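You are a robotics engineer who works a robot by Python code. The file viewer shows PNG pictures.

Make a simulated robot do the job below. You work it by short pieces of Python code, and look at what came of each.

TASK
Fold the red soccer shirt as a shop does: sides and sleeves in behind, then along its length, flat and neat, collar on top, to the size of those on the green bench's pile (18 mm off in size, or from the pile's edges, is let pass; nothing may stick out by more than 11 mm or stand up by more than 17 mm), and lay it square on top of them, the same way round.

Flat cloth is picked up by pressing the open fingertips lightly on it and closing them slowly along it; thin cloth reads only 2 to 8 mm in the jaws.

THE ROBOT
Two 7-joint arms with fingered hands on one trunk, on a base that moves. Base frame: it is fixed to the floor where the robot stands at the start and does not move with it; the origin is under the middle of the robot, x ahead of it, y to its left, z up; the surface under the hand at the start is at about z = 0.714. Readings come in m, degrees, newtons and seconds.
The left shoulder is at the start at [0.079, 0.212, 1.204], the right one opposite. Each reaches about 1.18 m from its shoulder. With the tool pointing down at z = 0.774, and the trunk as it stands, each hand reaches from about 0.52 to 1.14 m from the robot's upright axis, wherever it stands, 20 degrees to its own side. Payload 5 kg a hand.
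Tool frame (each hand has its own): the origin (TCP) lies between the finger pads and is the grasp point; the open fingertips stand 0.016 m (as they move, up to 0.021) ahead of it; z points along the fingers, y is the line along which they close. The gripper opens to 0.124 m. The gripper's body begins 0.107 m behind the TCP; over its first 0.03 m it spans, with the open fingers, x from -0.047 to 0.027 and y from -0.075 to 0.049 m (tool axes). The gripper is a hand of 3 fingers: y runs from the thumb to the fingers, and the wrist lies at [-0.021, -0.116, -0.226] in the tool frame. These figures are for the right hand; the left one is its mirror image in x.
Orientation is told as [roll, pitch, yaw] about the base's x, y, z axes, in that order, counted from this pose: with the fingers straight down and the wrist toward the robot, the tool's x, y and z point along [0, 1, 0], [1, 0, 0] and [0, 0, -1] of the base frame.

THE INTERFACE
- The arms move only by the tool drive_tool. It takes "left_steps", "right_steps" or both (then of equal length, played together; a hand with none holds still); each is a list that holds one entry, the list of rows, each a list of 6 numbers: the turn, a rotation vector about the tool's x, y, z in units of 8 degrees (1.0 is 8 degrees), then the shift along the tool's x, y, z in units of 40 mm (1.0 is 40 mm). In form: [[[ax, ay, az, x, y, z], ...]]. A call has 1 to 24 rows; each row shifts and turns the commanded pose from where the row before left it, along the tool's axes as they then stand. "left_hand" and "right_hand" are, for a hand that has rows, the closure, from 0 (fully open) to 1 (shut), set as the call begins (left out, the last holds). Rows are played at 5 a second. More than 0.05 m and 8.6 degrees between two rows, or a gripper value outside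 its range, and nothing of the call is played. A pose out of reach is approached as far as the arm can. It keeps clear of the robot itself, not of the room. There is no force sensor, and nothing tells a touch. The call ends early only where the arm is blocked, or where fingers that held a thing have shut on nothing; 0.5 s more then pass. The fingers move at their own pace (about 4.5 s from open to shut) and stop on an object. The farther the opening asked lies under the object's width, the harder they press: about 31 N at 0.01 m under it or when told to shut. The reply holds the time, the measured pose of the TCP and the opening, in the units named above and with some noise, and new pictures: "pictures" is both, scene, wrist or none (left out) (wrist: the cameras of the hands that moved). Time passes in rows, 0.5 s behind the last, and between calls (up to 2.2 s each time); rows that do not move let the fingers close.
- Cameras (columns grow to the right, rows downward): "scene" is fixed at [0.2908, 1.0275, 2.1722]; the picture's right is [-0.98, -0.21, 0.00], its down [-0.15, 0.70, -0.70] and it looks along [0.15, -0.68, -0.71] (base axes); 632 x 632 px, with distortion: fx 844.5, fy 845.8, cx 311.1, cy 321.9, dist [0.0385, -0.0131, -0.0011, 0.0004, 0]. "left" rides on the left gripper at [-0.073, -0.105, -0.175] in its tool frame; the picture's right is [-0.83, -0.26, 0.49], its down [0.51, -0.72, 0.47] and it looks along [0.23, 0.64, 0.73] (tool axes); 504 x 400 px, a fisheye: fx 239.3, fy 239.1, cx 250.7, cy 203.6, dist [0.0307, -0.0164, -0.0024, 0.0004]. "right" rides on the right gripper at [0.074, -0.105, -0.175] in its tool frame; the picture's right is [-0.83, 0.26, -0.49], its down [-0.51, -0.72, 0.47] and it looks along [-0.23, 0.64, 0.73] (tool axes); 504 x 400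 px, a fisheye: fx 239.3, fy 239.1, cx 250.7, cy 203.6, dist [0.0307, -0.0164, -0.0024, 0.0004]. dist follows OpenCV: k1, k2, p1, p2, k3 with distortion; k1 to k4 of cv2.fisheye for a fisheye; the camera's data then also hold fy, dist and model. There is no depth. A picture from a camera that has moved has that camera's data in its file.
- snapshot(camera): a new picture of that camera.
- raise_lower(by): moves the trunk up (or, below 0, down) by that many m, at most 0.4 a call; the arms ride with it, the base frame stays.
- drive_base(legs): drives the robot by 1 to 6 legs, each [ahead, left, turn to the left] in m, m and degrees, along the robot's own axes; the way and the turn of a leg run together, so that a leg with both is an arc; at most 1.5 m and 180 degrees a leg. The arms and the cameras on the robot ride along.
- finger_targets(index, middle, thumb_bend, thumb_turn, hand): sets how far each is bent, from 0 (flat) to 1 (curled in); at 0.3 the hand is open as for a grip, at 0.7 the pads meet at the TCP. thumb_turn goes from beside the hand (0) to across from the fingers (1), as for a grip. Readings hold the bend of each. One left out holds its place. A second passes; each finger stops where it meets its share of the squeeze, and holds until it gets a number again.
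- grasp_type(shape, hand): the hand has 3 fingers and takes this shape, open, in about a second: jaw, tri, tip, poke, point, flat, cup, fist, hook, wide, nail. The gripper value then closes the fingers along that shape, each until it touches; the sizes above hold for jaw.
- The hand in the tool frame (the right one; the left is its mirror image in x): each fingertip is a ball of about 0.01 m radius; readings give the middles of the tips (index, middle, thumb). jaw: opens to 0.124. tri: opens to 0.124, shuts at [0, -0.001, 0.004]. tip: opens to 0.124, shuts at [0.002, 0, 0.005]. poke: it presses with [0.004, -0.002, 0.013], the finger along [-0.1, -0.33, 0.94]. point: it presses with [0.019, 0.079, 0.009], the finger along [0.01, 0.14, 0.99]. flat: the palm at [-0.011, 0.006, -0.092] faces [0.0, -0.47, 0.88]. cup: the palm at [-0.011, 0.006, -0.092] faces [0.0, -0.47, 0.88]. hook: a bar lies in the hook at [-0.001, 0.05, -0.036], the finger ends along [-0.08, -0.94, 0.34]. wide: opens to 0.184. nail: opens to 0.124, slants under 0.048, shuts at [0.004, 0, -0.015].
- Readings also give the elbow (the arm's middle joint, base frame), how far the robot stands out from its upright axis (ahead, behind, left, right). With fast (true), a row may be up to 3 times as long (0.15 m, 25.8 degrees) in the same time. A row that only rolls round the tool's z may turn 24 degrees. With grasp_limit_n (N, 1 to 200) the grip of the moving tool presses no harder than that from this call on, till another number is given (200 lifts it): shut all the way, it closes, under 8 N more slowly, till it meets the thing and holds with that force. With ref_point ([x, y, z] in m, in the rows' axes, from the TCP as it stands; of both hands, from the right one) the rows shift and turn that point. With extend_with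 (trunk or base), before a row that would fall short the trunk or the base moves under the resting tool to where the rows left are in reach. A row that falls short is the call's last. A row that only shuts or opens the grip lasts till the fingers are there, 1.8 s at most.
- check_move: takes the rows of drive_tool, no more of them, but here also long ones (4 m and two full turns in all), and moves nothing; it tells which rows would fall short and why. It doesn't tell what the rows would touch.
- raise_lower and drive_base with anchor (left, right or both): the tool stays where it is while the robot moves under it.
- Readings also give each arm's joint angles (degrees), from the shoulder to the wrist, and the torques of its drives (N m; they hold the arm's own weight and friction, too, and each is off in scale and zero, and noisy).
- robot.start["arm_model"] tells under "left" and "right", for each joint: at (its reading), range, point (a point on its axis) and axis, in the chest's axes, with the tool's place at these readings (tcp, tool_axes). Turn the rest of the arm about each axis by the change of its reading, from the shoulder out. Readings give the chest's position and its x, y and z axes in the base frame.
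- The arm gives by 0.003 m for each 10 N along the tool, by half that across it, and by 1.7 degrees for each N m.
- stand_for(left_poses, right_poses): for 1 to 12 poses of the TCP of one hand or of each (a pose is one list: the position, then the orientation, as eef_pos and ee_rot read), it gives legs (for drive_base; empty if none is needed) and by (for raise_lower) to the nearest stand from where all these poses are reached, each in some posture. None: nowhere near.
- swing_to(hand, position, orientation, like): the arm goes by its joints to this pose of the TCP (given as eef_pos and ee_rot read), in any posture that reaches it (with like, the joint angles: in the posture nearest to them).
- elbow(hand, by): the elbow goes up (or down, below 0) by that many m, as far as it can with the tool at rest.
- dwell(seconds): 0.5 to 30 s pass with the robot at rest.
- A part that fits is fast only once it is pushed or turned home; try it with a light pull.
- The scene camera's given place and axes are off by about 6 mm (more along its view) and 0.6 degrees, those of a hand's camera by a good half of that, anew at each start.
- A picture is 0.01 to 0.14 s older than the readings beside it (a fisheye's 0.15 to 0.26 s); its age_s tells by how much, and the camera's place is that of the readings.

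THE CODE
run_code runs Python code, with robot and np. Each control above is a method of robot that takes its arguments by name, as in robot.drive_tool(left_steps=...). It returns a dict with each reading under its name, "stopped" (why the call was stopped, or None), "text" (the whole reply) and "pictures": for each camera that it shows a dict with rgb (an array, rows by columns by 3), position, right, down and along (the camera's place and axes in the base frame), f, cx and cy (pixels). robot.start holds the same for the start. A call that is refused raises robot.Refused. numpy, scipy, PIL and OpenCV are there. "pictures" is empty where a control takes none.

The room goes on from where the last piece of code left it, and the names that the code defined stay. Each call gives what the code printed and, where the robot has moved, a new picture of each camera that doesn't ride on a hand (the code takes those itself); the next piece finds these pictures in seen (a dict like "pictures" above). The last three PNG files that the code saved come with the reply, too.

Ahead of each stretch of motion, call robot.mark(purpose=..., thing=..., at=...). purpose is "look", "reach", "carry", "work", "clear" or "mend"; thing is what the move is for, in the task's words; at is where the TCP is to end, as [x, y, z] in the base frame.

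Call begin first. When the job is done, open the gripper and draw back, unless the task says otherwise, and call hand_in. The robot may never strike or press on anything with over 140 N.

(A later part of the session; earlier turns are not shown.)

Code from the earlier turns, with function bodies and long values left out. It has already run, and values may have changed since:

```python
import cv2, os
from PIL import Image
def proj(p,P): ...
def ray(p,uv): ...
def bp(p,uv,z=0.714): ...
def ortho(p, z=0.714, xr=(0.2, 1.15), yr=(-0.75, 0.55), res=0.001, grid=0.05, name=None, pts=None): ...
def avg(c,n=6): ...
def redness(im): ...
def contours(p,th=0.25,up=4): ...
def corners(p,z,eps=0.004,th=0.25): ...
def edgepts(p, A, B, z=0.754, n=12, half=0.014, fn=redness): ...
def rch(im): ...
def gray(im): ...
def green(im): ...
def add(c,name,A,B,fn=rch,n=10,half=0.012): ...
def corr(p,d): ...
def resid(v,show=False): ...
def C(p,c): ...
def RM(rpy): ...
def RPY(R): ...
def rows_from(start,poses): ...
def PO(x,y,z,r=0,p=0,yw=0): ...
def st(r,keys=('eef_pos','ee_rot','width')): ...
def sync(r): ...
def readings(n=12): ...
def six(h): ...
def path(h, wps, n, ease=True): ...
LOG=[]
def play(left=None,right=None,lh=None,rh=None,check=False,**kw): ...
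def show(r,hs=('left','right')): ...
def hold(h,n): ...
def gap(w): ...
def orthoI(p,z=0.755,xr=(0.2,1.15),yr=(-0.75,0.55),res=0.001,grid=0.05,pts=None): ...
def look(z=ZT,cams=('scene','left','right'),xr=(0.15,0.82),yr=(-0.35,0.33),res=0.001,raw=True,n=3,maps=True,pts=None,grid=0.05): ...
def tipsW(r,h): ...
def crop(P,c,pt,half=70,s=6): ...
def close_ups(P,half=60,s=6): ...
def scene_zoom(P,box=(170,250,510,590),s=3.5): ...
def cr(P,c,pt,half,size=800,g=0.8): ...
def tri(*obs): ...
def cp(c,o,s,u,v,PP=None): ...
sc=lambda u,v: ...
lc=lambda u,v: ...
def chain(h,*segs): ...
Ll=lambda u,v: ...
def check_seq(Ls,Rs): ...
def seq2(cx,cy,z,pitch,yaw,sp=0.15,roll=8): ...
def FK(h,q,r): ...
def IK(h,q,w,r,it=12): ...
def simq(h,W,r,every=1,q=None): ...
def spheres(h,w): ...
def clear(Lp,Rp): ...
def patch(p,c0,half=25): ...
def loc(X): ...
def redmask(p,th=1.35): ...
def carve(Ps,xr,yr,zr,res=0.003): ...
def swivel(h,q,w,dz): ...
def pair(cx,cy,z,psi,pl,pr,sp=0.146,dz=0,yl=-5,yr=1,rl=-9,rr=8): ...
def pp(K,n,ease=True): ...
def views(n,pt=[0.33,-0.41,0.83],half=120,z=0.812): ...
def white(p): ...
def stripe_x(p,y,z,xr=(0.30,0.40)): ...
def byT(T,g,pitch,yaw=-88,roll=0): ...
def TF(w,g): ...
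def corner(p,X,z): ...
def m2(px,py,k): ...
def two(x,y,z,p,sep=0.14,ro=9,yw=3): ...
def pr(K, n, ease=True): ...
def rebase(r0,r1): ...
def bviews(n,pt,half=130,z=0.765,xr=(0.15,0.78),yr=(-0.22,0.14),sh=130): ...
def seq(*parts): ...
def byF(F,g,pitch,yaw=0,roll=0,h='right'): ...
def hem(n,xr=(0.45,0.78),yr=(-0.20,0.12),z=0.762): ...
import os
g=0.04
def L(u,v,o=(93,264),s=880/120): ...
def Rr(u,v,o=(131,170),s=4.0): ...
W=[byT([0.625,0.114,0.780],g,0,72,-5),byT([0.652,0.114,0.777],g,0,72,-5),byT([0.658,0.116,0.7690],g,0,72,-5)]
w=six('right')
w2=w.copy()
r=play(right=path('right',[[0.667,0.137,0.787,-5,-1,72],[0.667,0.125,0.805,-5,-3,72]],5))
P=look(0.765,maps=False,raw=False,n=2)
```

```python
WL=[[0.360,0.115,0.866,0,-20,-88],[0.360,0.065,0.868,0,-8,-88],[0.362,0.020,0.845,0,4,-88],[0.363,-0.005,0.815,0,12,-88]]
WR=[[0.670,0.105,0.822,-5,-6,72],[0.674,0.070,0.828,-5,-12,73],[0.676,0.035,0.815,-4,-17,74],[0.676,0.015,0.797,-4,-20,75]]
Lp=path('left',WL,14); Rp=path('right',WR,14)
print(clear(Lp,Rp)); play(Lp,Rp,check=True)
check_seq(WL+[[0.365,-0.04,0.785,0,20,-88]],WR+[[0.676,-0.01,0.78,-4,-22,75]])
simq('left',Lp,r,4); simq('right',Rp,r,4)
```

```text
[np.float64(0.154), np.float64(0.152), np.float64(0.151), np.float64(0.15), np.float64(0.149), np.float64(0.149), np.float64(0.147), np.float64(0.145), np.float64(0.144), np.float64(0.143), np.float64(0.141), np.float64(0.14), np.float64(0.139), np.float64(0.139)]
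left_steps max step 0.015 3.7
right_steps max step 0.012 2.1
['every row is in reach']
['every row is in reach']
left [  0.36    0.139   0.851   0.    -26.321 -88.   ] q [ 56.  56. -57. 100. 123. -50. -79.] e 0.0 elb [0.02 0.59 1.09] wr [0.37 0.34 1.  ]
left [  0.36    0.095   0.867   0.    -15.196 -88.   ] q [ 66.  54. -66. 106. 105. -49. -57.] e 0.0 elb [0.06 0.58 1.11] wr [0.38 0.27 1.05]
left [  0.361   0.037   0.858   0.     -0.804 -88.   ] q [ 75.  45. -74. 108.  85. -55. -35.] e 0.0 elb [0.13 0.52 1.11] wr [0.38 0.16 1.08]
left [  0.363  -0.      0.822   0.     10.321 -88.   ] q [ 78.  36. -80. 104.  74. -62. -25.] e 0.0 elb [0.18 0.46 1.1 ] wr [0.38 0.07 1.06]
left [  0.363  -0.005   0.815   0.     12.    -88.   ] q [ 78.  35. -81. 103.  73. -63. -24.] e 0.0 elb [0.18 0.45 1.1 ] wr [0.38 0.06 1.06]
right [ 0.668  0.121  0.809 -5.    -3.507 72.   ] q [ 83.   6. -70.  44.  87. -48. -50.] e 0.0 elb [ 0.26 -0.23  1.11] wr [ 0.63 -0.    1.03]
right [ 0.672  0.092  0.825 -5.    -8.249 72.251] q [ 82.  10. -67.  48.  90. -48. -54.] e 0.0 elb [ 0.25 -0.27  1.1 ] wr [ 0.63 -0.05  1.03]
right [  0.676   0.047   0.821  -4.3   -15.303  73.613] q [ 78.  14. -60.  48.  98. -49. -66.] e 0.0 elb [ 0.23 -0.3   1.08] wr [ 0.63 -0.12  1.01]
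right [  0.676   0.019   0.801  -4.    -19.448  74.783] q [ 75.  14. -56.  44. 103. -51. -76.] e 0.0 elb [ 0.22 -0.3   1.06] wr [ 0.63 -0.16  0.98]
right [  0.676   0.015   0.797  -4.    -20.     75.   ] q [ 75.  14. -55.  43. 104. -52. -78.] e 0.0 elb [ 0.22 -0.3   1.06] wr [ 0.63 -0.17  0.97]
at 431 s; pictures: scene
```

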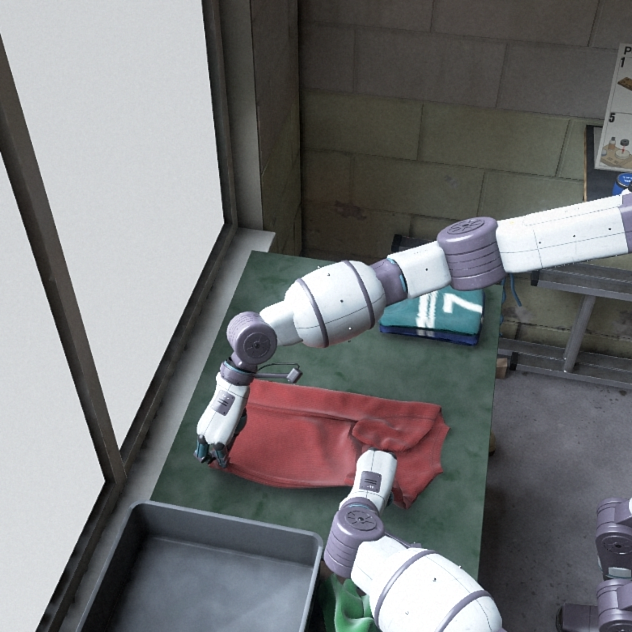

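```python
r=play(Lp,Rp); show(r)
P=look(0.765,maps=False,raw=False,n=3)
Image.fromarray(np.hstack([cv2.resize((255*(P[c]['rgb']/255.)**0.65).astype(np.uint8),None,fx=1.9,fy=1.9,interpolation=cv2.INTER_CUBIC) for c in('left','right')])).save('w43.png')
Image.fromarray(cr(P,'scene',[0.47,0.0,0.78],140,1050,0.65)).save('w44.png')
Image.fromarray((255*(np.hstack([orthoI(P[c],0.765,(0.18,0.78),(-0.2,0.22),0.0007,0.02) for c in ('scene','left','right')])/255.)**0.7).astype(np.uint8)).save('w45.png')
```

```text
t 436.2 None
left cmd [ 0.363 -0.005  0.815] [  0.  12. -88.] | is [0.3646, -0.0056, 0.8169] [0.3, 12.0, -88.0] w 0.0
   tips [[-0.0067, 0.0088, 0.0058], [0.0169, 0.0033, 0.0055], [0.0004, -0.0097, 0.004]] bend [0.69, 0.71, 0.7, 1.0]
   q [78.6, 34.9, -80.9, 103.0, 72.7, -63.4, -23.5] tau [28.72, 3.85, 19.54, 6.58, 0.16, 1.01, 0.41] elb [0.1821, 0.454, 1.103]
right cmd [0.676 0.015 0.797] [ -4. -20.  75.] | is [0.6786, 0.0148, 0.7983] [-4.0, -20.3, 74.9] w 0.0
   tips [[0.0097, 0.0065, 0.005], [-0.0156, 0.0053, 0.0043], [-0.0024, -0.0078, 0.0019]] bend [0.71, 0.71, 0.71, 1.0]
   q [75.2, 13.6, -54.3, 42.7, 104.1, -51.8, -78.7] tau [47.25, 1.1, 10.62, 10.52, 1.13, 0.57, 0.17] elb [0.2221, -0.2991, 1.0609]
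scene origin 195 291 scale 3.75
at 436 s; pictures: scene, w43.png, w44.png, w45.png
```

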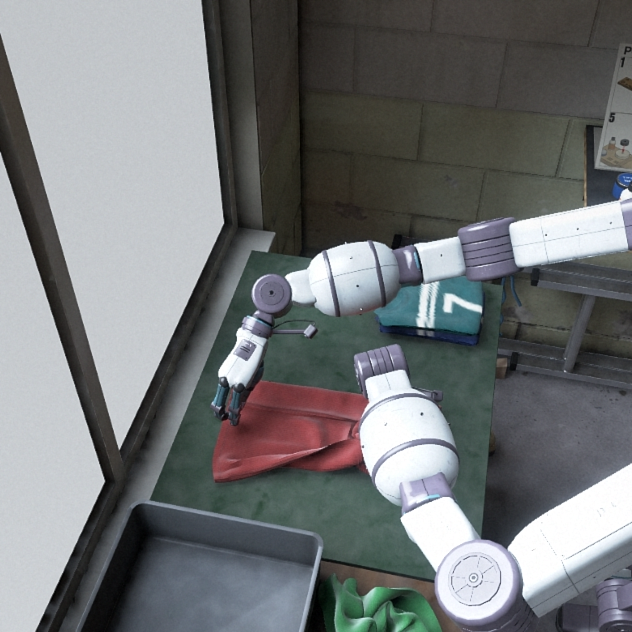

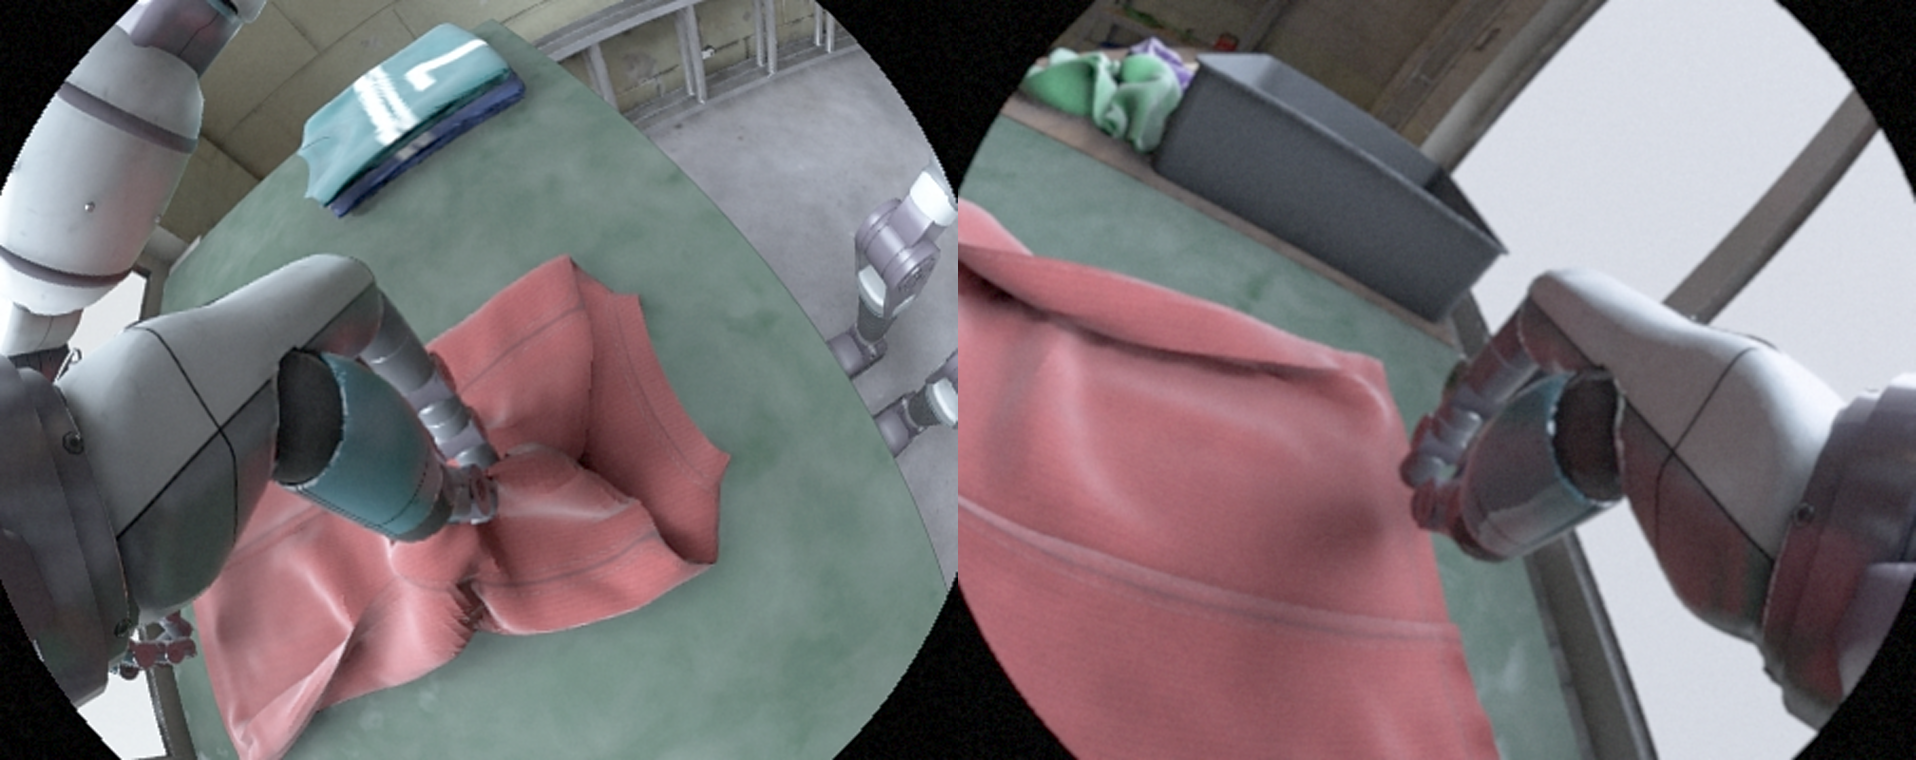

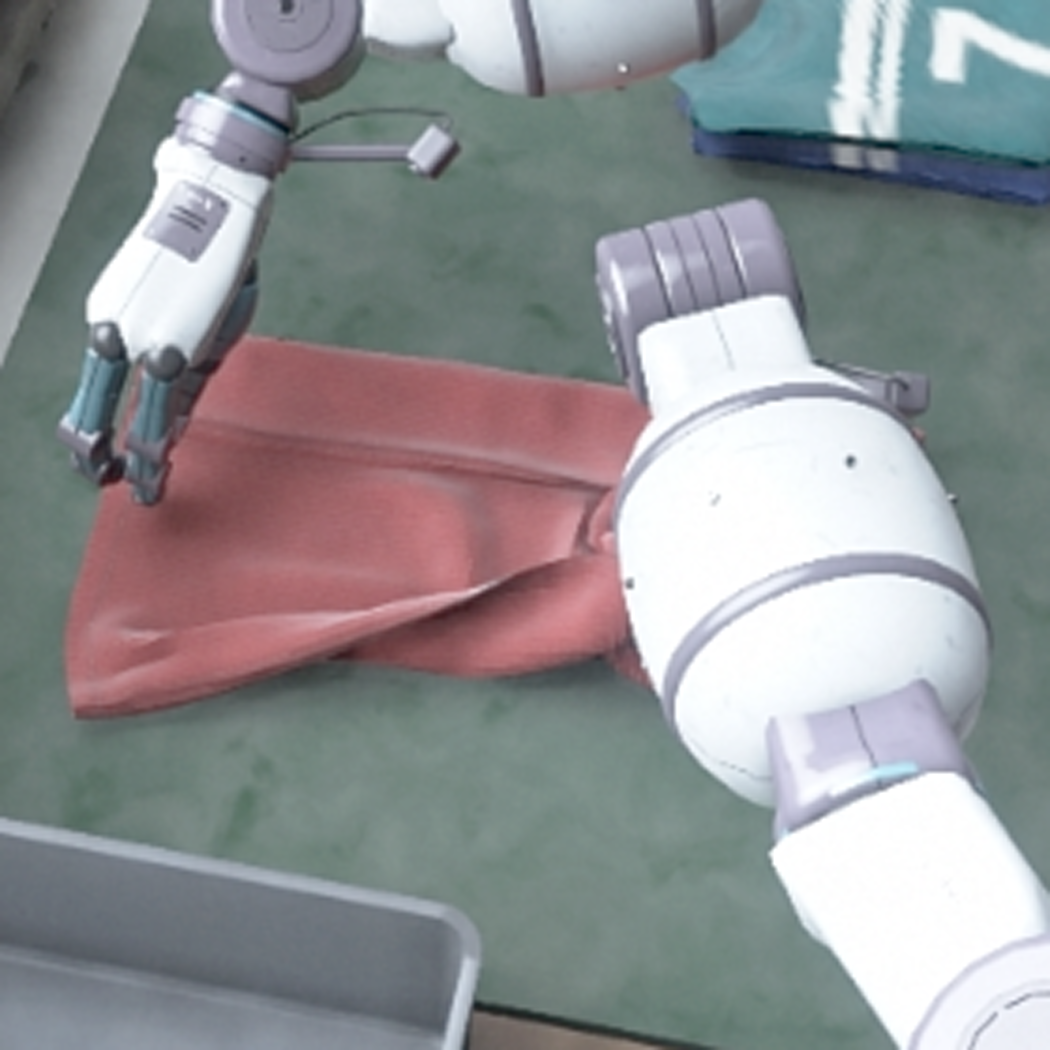

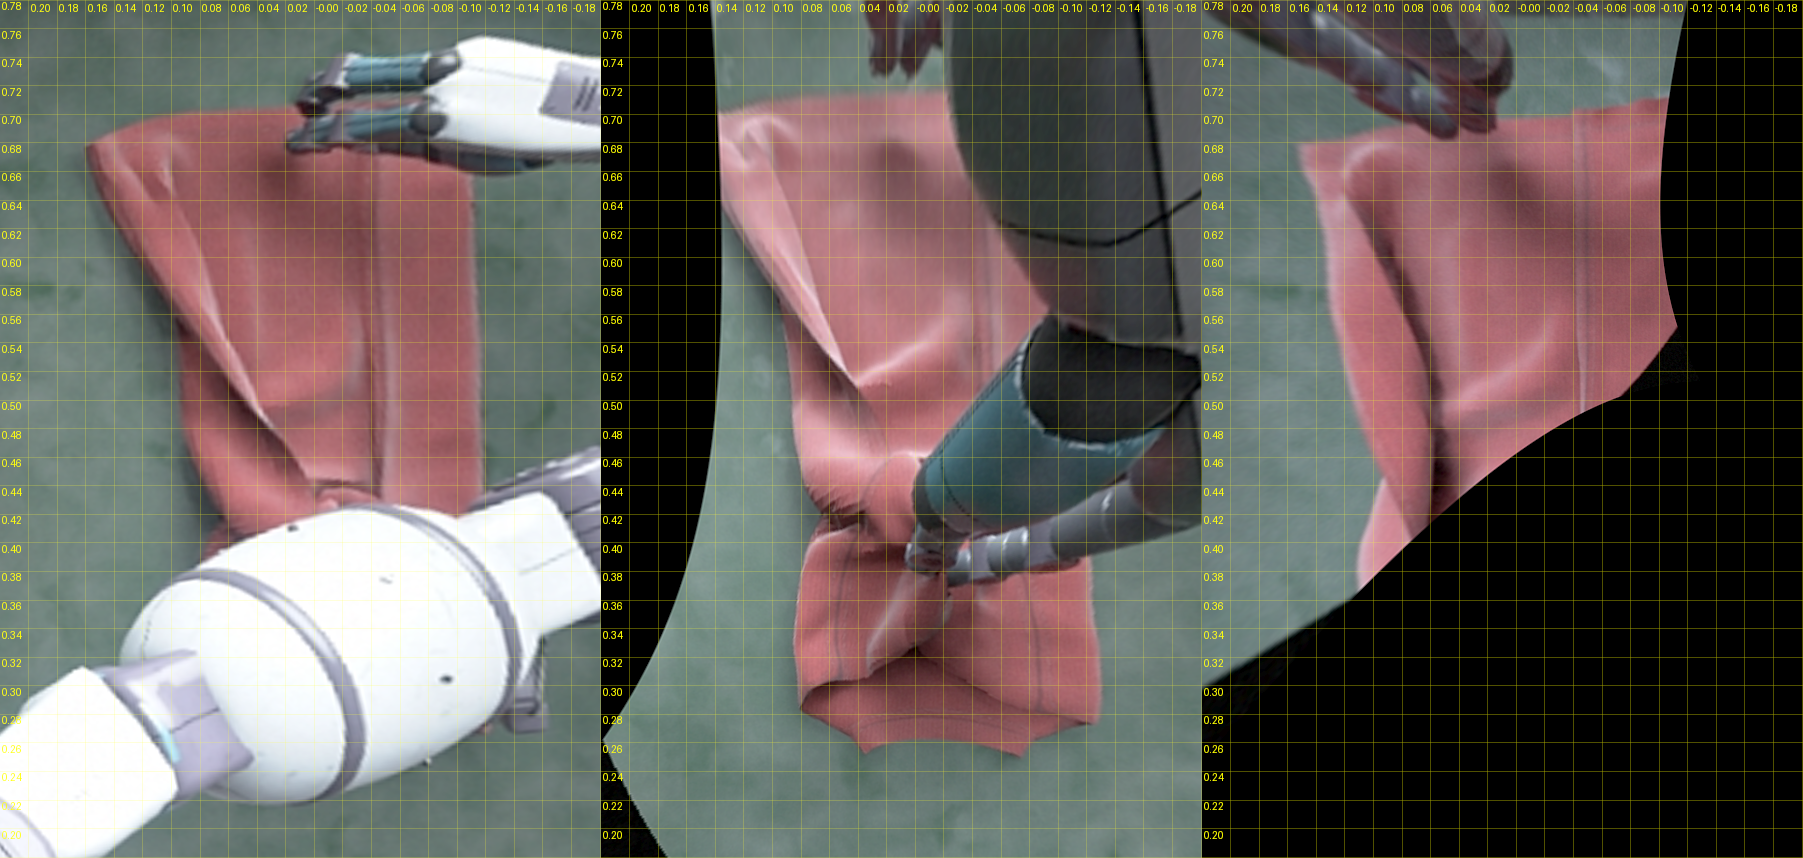

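```python
a=cr(P,'left',[0.60,0.10,0.775],60,720,0.6); b=cr(P,'right',[0.62,0.10,0.775],120,720,0.6); c_=cr(P,'scene',[0.60,0.10,0.775],60,720,0.6)
Image.fromarray(np.hstack([a,b,c_])).save('w46.png')
Image.fromarray((255*(np.hstack([orthoI(P[c],0.765,(0.44,0.76),(0.0,0.22),0.00035,0.02) for c in ('scene','left','right')])/255.)**0.7).astype(np.uint8)).save('w47.png')
```

```text
left origin 89 319 scale 6.0
right origin 66 70 scale 3.0
scene origin 201 401 scale 6.0
at 436 s; pictures: w47.png
```

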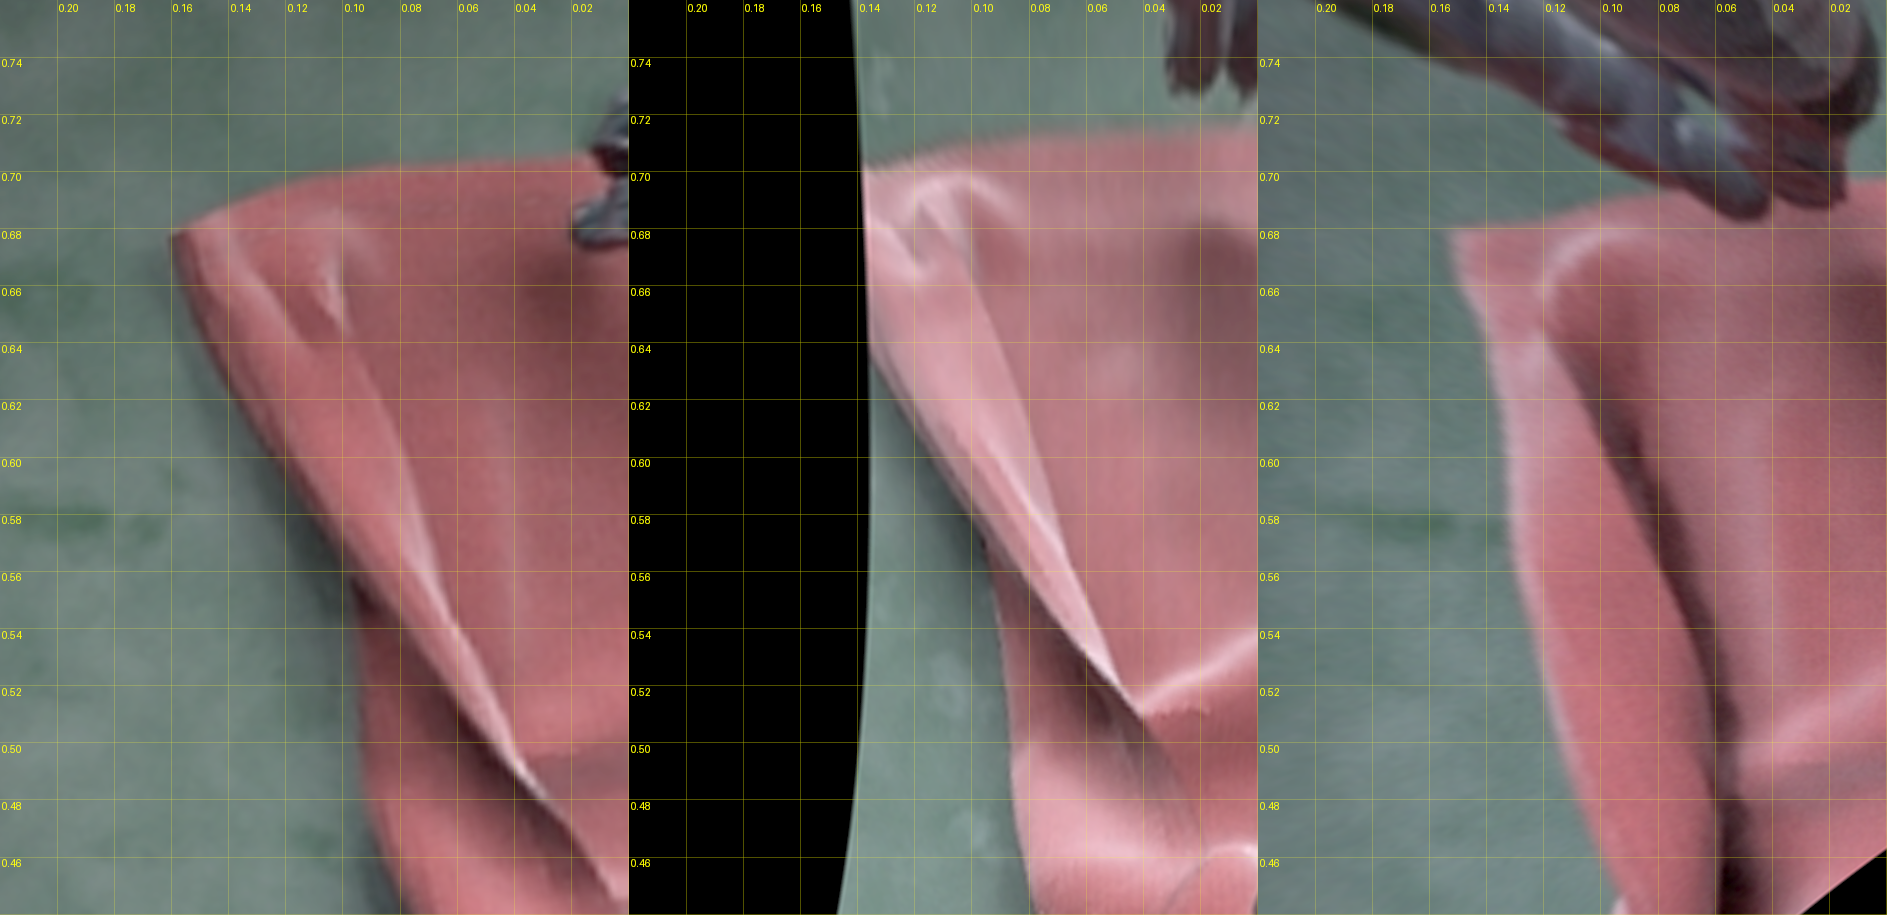

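View /workdir/runs/start0/w46.png

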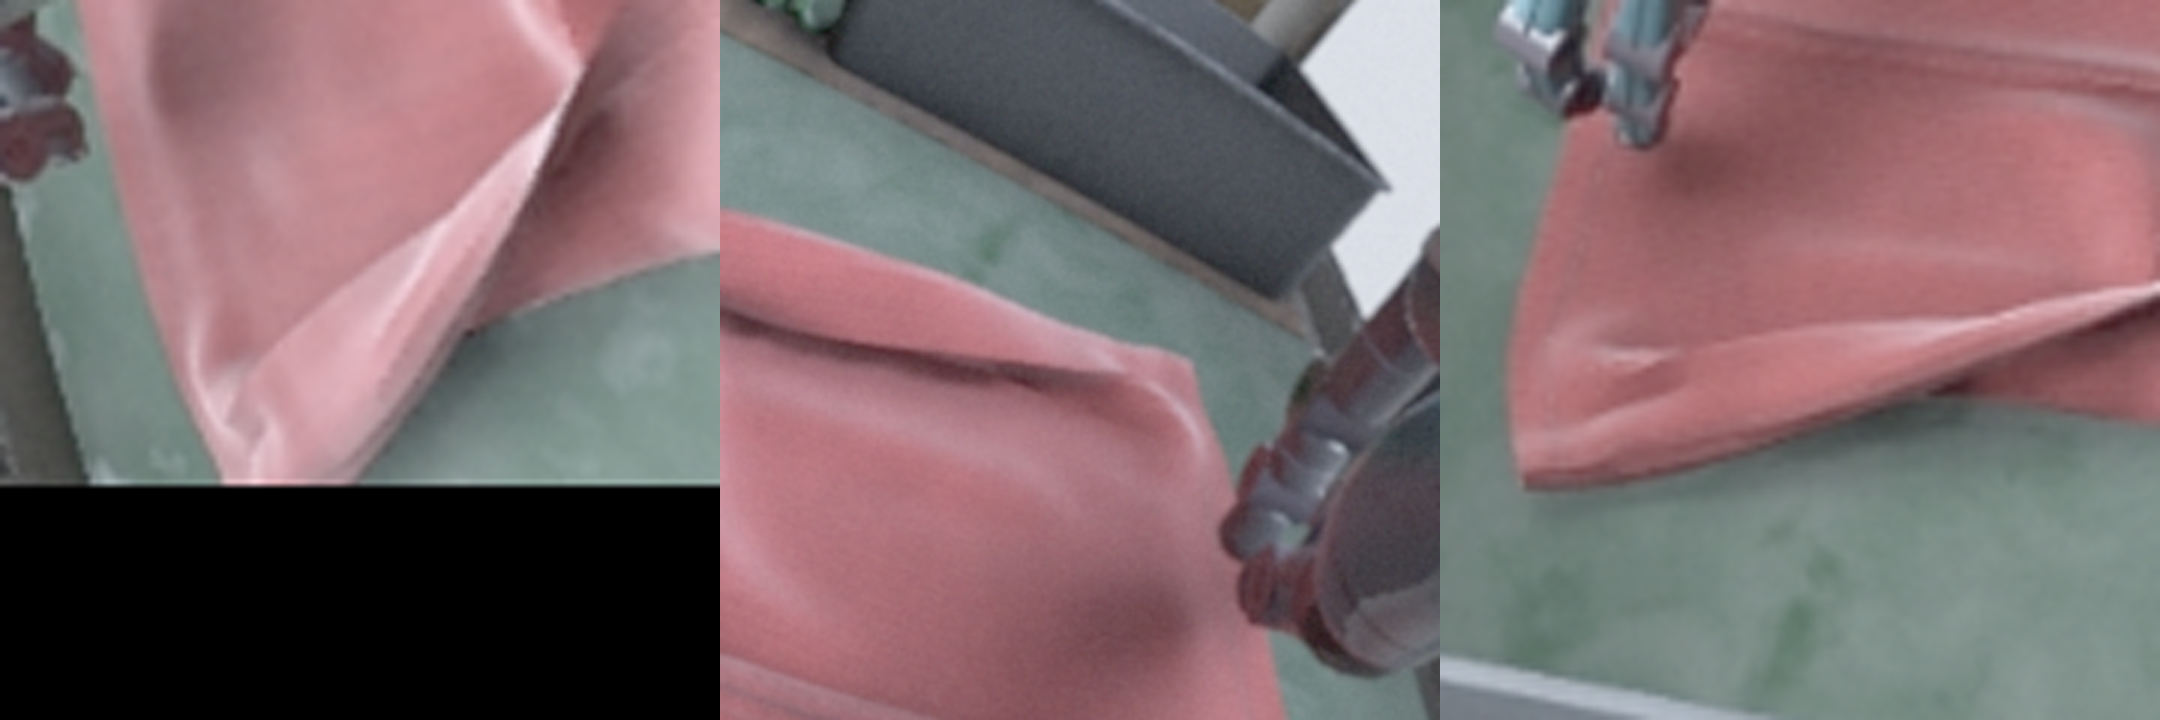

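```python
for i,q in enumerate(LOG):
    if q['clock']<235:
        s=f"{i:3d} t{q['clock']:6.1f} "
        for h in('left','right'):
            p=q[h+'_eef_pos']; o=q[h+'_ee_rot']; tp=q[h+'_fingertips']; T=tipsW(q,h)
            s+=f"|{h[0]} {p[0]:.3f} {p[1]:+.3f} {p[2]:.3f} ({o[0]:.0f},{o[1]:.0f},{o[2]:.0f}) w{q[h+'_width']:.3f} ty{tp[2][1]:+.4f} zT{T[2,2]:.4f} zF{T[:2,2].min():.4f} "
        print(s)
import glob; print(sorted(glob.glob('*.png'),key=os.path.getmtime)[:80])
```

```text
85 zF0.7847 
 28 t  93.6 |l 0.420 -0.022 0.783 (0,-5,-20) w0.038 ty-0.0307 zT0.7771 zF0.7808 |r 0.415 -0.214 0.791 (-0,45,-0) w0.000 ty-0.0161 zT0.7988 zF0.7850 
 29 t  97.5 |l 0.423 -0.023 0.782 (0,-5,-20) w0.000 ty-0.0115 zT0.7772 zF0.7766 |r 0.415 -0.214 0.791 (-0,45,-0) w0.000 ty-0.0161 zT0.7987 zF0.7849 
 30 t  99.4 |l 0.385 -0.012 0.810 (0,-5,-20) w0.000 ty-0.0099 zT0.8044 zF0.8041 |r 0.386 -0.214 0.798 (0,25,-0) w0.000 ty-0.0161 zT0.8000 zF0.7916 
 31 t 103.0 |l 0.295 +0.000 0.788 (0,-14,-16) w0.000 ty-0.0099 zT0.7814 zF0.7835 |r 0.344 -0.217 0.780 (0,-5,8) w0.000 ty-0.0161 zT0.7743 zF0.7745 
 32 t 107.2 |l 0.385 +0.065 0.832 (0,12,-10) w0.045 ty-0.0330 zT0.8355 zF0.8197 |r 0.344 -0.219 0.780 (0,-5,8) w0.000 ty-0.0161 zT0.7742 zF0.7746 
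 33 t 108.2 |l 0.385 +0.065 0.832 (0,12,-10) w0.045 ty-0.0330 zT0.8351 zF0.8195 |r 0.343 -0.220 0.774 (-0,-2,6) w0.000 ty-0.0161 zT0.7688 zF0.7682 
 34 t 110.4 |l 0.385 +0.065 0.832 (0,12,-10) w0.045 ty-0.0330 zT0.8354 zF0.8198 |r 0.315 -0.223 0.773 (-0,-2,4) w0.033 ty-0.0231 zT0.7696 zF0.7692 
 35 t 113.3 |l 0.452 +0.162 0.830 (-0,6,-0) w0.041 ty-0.0312 zT0.8302 zF0.8218 |r 0.417 -0.216 0.819 (0,3,0) w0.037 ty-0.0285 zT0.8164 zF0.8120 
 36 t 115.0 |l 0.455 +0.160 0.782 (-0,-1,-0) w0.041 ty-0.0312 zT0.7788 zF0.7778 |r 0.415 -0.215 0.776 (0,-2,0) w0.037 ty-0.0285 zT0.7709 zF0.7714 
 37 t 119.0 |l 0.454 +0.160 0.782 (-0,-1,-0) w0.000 ty-0.0127 zT0.7781 zF0.7776 |r 0.414 -0.215 0.776 (0,-2,0) w0.000 ty-0.0126 zT0.7722 zF0.7710 
 38 t 121.3 |l 0.485 +0.165 0.817 (0,0,-0) w0.000 ty-0.0127 zT0.8128 zF0.8120 |r 0.451 -0.215 0.822 (-0,-0,0) w0.000 ty-0.0122 zT0.8192 zF0.8170 
 39 t 128.2 |l 0.645 +0.181 0.792 (-0,15,-0) w0.000 ty-0.0110 zT0.7917 zF0.7865 |r 0.656 -0.211 0.790 (0,15,0) w0.000 ty-0.0120 zT0.7893 zF0.7852 
 40 t 133.9 |l 0.460 +0.055 0.834 (-0,10,0) w0.042 ty-0.0324 zT0.8353 zF0.8243 |r 0.656 -0.211 0.791 (-0,15,0) w0.000 ty-0.0127 zT0.7901 zF0.7855 
 41 t 135.8 |l 0.441 +0.062 0.779 (0,-1,-10) w0.044 ty-0.0346 zT0.7750 zF0.7745 |r 0.656 -0.211 0.790 (-0,15,0) w0.000 ty-0.0127 zT0.7899 zF0.7853 
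 42 t 140.0 |l 0.440 +0.062 0.780 (0,-1,-10) w0.000 ty-0.0126 zT0.7745 zF0.7738 |r 0.656 -0.211 0.790 (-0,15,0) w0.000 ty-0.0127 zT0.7899 zF0.7853 
 43 t 141.9 |l 0.422 +0.070 0.814 (-0,0,-4) w0.000 ty-0.0126 zT0.8086 zF0.8078 |r 0.656 -0.211 0.790 (-0,15,0) w0.000 ty-0.0127 zT0.7898 zF0.7852 
 44 t 146.9 |l 0.269 +0.118 0.793 (-0,-15,18) w0.000 ty-0.0113 zT0.7864 zF0.7888 |r 0.656 -0.211 0.790 (0,15,0) w0.000 ty-0.0127 zT0.7900 zF0.7853 
 45 t 148.9 |l 0.269 +0.119 0.793 (0,-15,18) w0.000 ty-0.0113 zT0.7862 zF0.7886 |r 0.610 -0.204 0.786 (-0,-8,0) w0.000 ty-0.0124 zT0.7809 zF0.7822 
 46 t 155.0 |l 0.269 +0.118 0.793 (0,-15,18) w0.000 ty-0.0113 zT0.7864 zF0.7888 |r 0.379 -0.194 0.812 (-0,-0,-0) w0.048 ty-0.0337 zT0.8091 zF0.8076 
 47 t 156.5 |l 0.269 +0.119 0.794 (0,-15,18) w0.000 ty-0.0113 zT0.7867 zF0.7891 |r 0.373 -0.195 0.773 (0,-2,-0) w0.045 ty-0.0328 zT0.7688 zF0.7687 
 48 t 160.6 |l 0.268 +0.119 0.793 (0,-15,18) w0.000 ty-0.0113 zT0.7865 zF0.7889 |r 0.368 -0.195 0.772 (0,-2,-0) w0.000 ty-0.0111 zT0.7685 zF0.7670 
 49 t 163.5 |l 0.268 +0.118 0.794 (0,-15,18) w0.000 ty-0.0113 zT0.7866 zF0.7890 |r 0.324 -0.239 0.780 (-0,0,-0) w0.000 ty-0.0051 zT0.7772 zF0.7759 
 50 t 166.4 |l 0.269 +0.118 0.793 (0,-15,18) w0.000 ty-0.0113 zT0.7864 zF0.7888 |r 0.328 -0.212 0.803 (0,-2,3) w0.042 ty-0.0333 zT0.7972 zF0.7983 
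 51 t 167.8 |l 0.268 +0.118 0.794 (0,-15,18) w0.000 ty-0.0113 zT0.7867 zF0.7891 |r 0.323 -0.196 0.774 (0,-4,5) w0.027 ty-0.0249 zT0.7686 zF0.7702 
 52 t 169.8 |l 0.268 +0.118 0.793 (0,-15,18) w0.000 ty-0.0113 zT0.7865 zF0.7889 |r 0.329 -0.196 0.774 (0,-4,5) w0.000 ty-0.0108 zT0.7675 zF0.7689 
 53 t 171.3 |l 0.269 +0.118 0.794 (0,-15,18) w0.000 ty-0.0113 zT0.7867 zF0.7891 |r 0.327 -0.196 0.787 (0,-4,5) w0.000 ty-0.0102 zT0.7818 zF0.7822 
 54 t 174.3 |l 0.256 +0.094 0.791 (0,-12,12) w0.000 ty-0.0113 zT0.7844 zF0.7858 |r 0.296 -0.218 0.781 (-0,-6,3) w0.000 ty-0.0102 zT0.7755 zF0.7760 
 55 t 179.4 |l 0.395 +0.099 0.796 (0,6,20) w0.000 ty-0.0113 zT0.7933 zF0.7899 |r 0.396 -0.222 0.791 (-0,40,3) w0.000 ty-0.0102 zT0.7936 zF0.7836 
 56 t 181.2 |l 0.425 +0.102 0.788 (-0,4,20) w0.000 ty-0.0113 zT0.7850 zF0.7821 |r 0.412 -0.225 0.790 (0,44,3) w0.000 ty-0.0102 zT0.7933 zF0.7827 
 57 t 182.8 |l 0.421 +0.100 0.781 (0,0,15) w0.000 ty-0.0113 zT0.7767 zF0.7749 |r 0.410 -0.227 0.789 (0,44,3) w0.000 ty-0.0102 zT0.7930 zF0.7824 
 58 t 187.3 |l 0.449 +0.106 0.781 (0,0,12) w0.060 ty-0.0408 zT0.7782 zF0.7754 |r 0.423 -0.228 0.802 (-0,38,3) w0.047 ty-0.0340 zT0.8208 zF0.7783 
 59 t 191.6 |l 0.489 +0.090 0.827 (-0,-12,-0) w0.060 ty-0.0408 zT0.8156 zF0.8298 |r 0.600 -0.229 0.822 (0,2,2) w0.035 ty-0.0293 zT0.8191 zF0.8158 
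 60 t 194.4 |l 0.524 +0.113 0.814 (-0,-3,-66) w0.045 ty-0.0335 zT0.8081 zF0.8101 |r 0.601 -0.226 0.774 (0,-1,3) w0.035 ty-0.0293 zT0.7698 zF0.7690 
 61 t 196.8 |l 0.524 +0.113 0.814 (-0,-3,-66) w0.045 ty-0.0335 zT0.8085 zF0.8105 |r 0.601 -0.226 0.775 (0,-1,3) w0.000 ty-0.0036 zT0.7707 zF0.7697 
 62 t 197.9 |l 0.524 +0.113 0.814 (-0,-3,-66) w0.045 ty-0.0335 zT0.8084 zF0.8104 |r 0.605 -0.227 0.789 (0,-1,3) w0.000 ty-0.0063 zT0.7845 zF0.7840 
 63 t 201.4 |l 0.524 +0.113 0.814 (0,-3,-66) w0.045 ty-0.0335 zT0.8087 zF0.8107 |r 0.594 -0.207 0.771 (0,1,6) w0.038 ty-0.0304 zT0.7691 zF0.7650 
 64 t 203.5 |l 0.524 +0.113 0.814 (-0,-3,-66) w0.045 ty-0.0335 zT0.8086 zF0.8106 |r 0.594 -0.207 0.772 (0,1,6) w0.000 ty-0.0110 zT0.7676 zF0.7658 
 65 t 205.4 |l 0.525 +0.110 0.779 (-0,-4,-64) w0.045 ty-0.0335 zT0.7730 zF0.7763 |r 0.594 -0.207 0.771 (0,1,6) w0.000 ty-0.0094 zT0.7685 zF0.7646 
 66 t 208.0 |l 0.526 +0.109 0.778 (0,-4,-64) w0.000 ty-0.0091 zT0.7725 zF0.7730 |r 0.594 -0.207 0.771 (0,1,6) w0.000 ty-0.0094 zT0.7685 zF0.7646 
 67 t 209.4 |l 0.523 +0.113 0.794 (0,-4,-64) w0.000 ty-0.0091 zT0.7883 zF0.7888 |r 0.594 -0.207 0.783 (-0,-3,6) w0.000 ty-0.0094 zT0.7789 zF0.7761 
 68 t 211.0 |l 0.495 +0.116 0.805 (0,-4,-66) w0.000 ty-0.0091 zT0.7993 zF0.7998 |r 0.580 -0.206 0.795 (-0,-14,6) w0.000 ty-0.0094 zT0.7894 zF0.7895 
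 69 t 213.3 |l 0.430 +0.116 0.814 (-0,-4,-70) w0.000 ty-0.0091 zT0.8084 zF0.8089 |r 0.547 -0.205 0.800 (0,-28,6) w0.000 ty-0.0107 zT0.7917 zF0.7971 
 70 t 215.1 |l 0.426 +0.100 0.796 (-0,-4,-70) w0.000 ty-0.0091 zT0.7904 zF0.7908 |r 0.519 -0.206 0.797 (0,-33,6) w0.000 ty-0.0107 zT0.7881 zF0.7942 
 71 t 218.4 |l 0.423 +0.099 0.803 (-0,-4,-70) w0.041 ty-0.0309 zT0.7988 zF0.8002 |r 0.512 -0.206 0.806 (0,-33,6) w0.042 ty-0.0322 zT0.7863 zF0.8183 
 72 t 222.5 |l 0.554 -0.228 0.824 (-0,-2,-60) w0.046 ty-0.0347 zT0.8194 zF0.8193 |r 0.400 -0.244 0.826 (0,-2,58) w0.047 ty-0.0329 zT0.8215 zF0.8212 
 73 t 224.5 |l 0.555 -0.228 0.776 (0,3,-72) w0.046 ty-0.0329 zT0.7753 zF0.7695 |r 0.395 -0.243 0.775 (-0,-6,72) w0.047 ty-0.0329 zT0.7692 zF0.7732 
 74 t 227.0 |l 0.550 -0.221 0.777 (0,2,-72) w0.000 ty-0.0126 zT0.7738 zF0.7717 |r 0.400 -0.235 0.775 (0,-5,72) w0.000 ty-0.0129 zT0.7704 zF0.7708 
 75 t 231.4 |l 0.527 +0.010 0.941 (0,-5,-72) w0.000 ty-0.0126 zT0.9363 zF0.9366 |r 0.376 +0.007 0.946 (0,2,72) w0.000 ty-0.0118 zT0.9428 zF0.9412 
['scene0.png', 'left0.png', 'right0.png', 'o_l.png', 'o_r.png', 'base.png', 'pile.png', 'o_left.png', 'o_right.png', 'o_s.png', 'maps2.png', 'maps.png', 'm2.png', 'c2.png', 'c1.png', 'c3.png', 'c4.png', 'c5.png', 'm3.png', 'c6.png', 'c7.png', 'c8.png', 'c9.png', 'm4.png', 'm5.png', 'm6.png', 'close.png', 'm7.png', 'm8.png', 'c10.png', 'room.png', 'room0.png', 'c11.png', 'c12.png', 'm9.png', 'c13.png', 'c14.png', 'c15.png', 'c16.png', 'c17.png', 'zoom.png', 'm10.png', 'carve.png', 'c18.png', 'c19.png', 'v1a.png', 'v1b.png', 'v1c.png', 'v2a.png', 'v2b.png', 'v2c.png', 'v3a.png', 'v3b.png', 'v3c.png', 'v4a.png', 'v4b.png', 'v4c.png', 'v5a.png', 'v5b.png', 'v5c.png', 'v6a.png', 'v6b.png', 'v6c.png', 'v7a.png', 'v7b.png', 'v7c.png', 'v8a.png', 'v8b.png', 'v8c.png',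 'v9a.png', 'v9b.png', 'v9c.png', 'v101a.png', 'v101b.png', 'v101c.png', 'v102a.png', 'v102b.png', 'v102c.png', 'v103a.png', 'v103b.png']
at 436 s; pictures: none, as the robot has not moved
```

```python
WL=[[0.362,0.020,0.845,0,4,-88],[0.360,0.065,0.866,0,-8,-88],[0.360,0.115,0.864,0,-20,-88],[0.360,0.148,0.845,0,-28,-88]]
WR=[[0.670,0.05,0.82,-5,-14,74],[0.662,0.125,0.815,-6,-3,76]]
Lp=path('left',WL,13); Rp=path('right',WR,13)
print(min(clear(Lp,Rp)))
robot.mark(purpose='mend',thing='left hem corner of the red soccer shirt',at=[0.662,0.125,0.815])
r=play(Lp,Rp,rh=gap(0.038)); show(r)
P=look(0.765,maps=False,raw=False,n=3)
Image.fromarray(np.hstack([cr(P,'left',[0.60,0.11,0.775],65,880,0.6),cr(P,'right',[0.62,0.11,0.775],110,880,0.6)])).save('w48.png')
Image.fromarray((255*(np.hstack([orthoI(P[c],0.762,(0.44,0.76),(0.0,0.22),0.00035,0.02) for c in ('scene','left','right')])/255.)**0.7).astype(np.uint8)).save('w49.png')
```

```text
0.137
t 439.6 None
left cmd [0.36  0.148 0.845] [  0. -28. -88.] | is [0.3616, 0.1464, 0.8469] [0.4, -27.9, -88.1] w 0.0
   tips [[-0.0067, 0.0088, 0.0058], [0.0169, 0.0033, 0.0055], [0.001, -0.0091, 0.0045]] bend [0.69, 0.71, 0.7, 1.0]
   q [55.8, 56.4, -57.5, 99.1, 126.5, -49.9, -82.5] tau [20.76, 21.81, 17.84, 6.14, 0.95, 0.25, 0.42] elb [0.013, 0.5921, 1.0879]
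right cmd [0.662 0.125 0.815] [-6. -3. 76.] | is [0.6642, 0.1241, 0.8159] [-6.1, -3.2, 75.7] w 0.0374
   tips [[0.0086, 0.0284, 0.0055], [-0.0164, 0.0288, 0.0054], [0.0, -0.0309, 0.0021]] bend [0.58, 0.57, 0.57, 1.0]
   q [83.5, 5.4, -69.5, 44.1, 86.6, -50.3, -53.5] tau [48.52, -3.58, 13.21, 8.56, 0.78, 1.03, 0.08] elb [0.257, -0.2271, 1.1088]
left origin 89 258 scale 6.769230769230769
right origin 77 160 scale 4.0
at 440 s; pictures: scene, w48.png, w49.png
```

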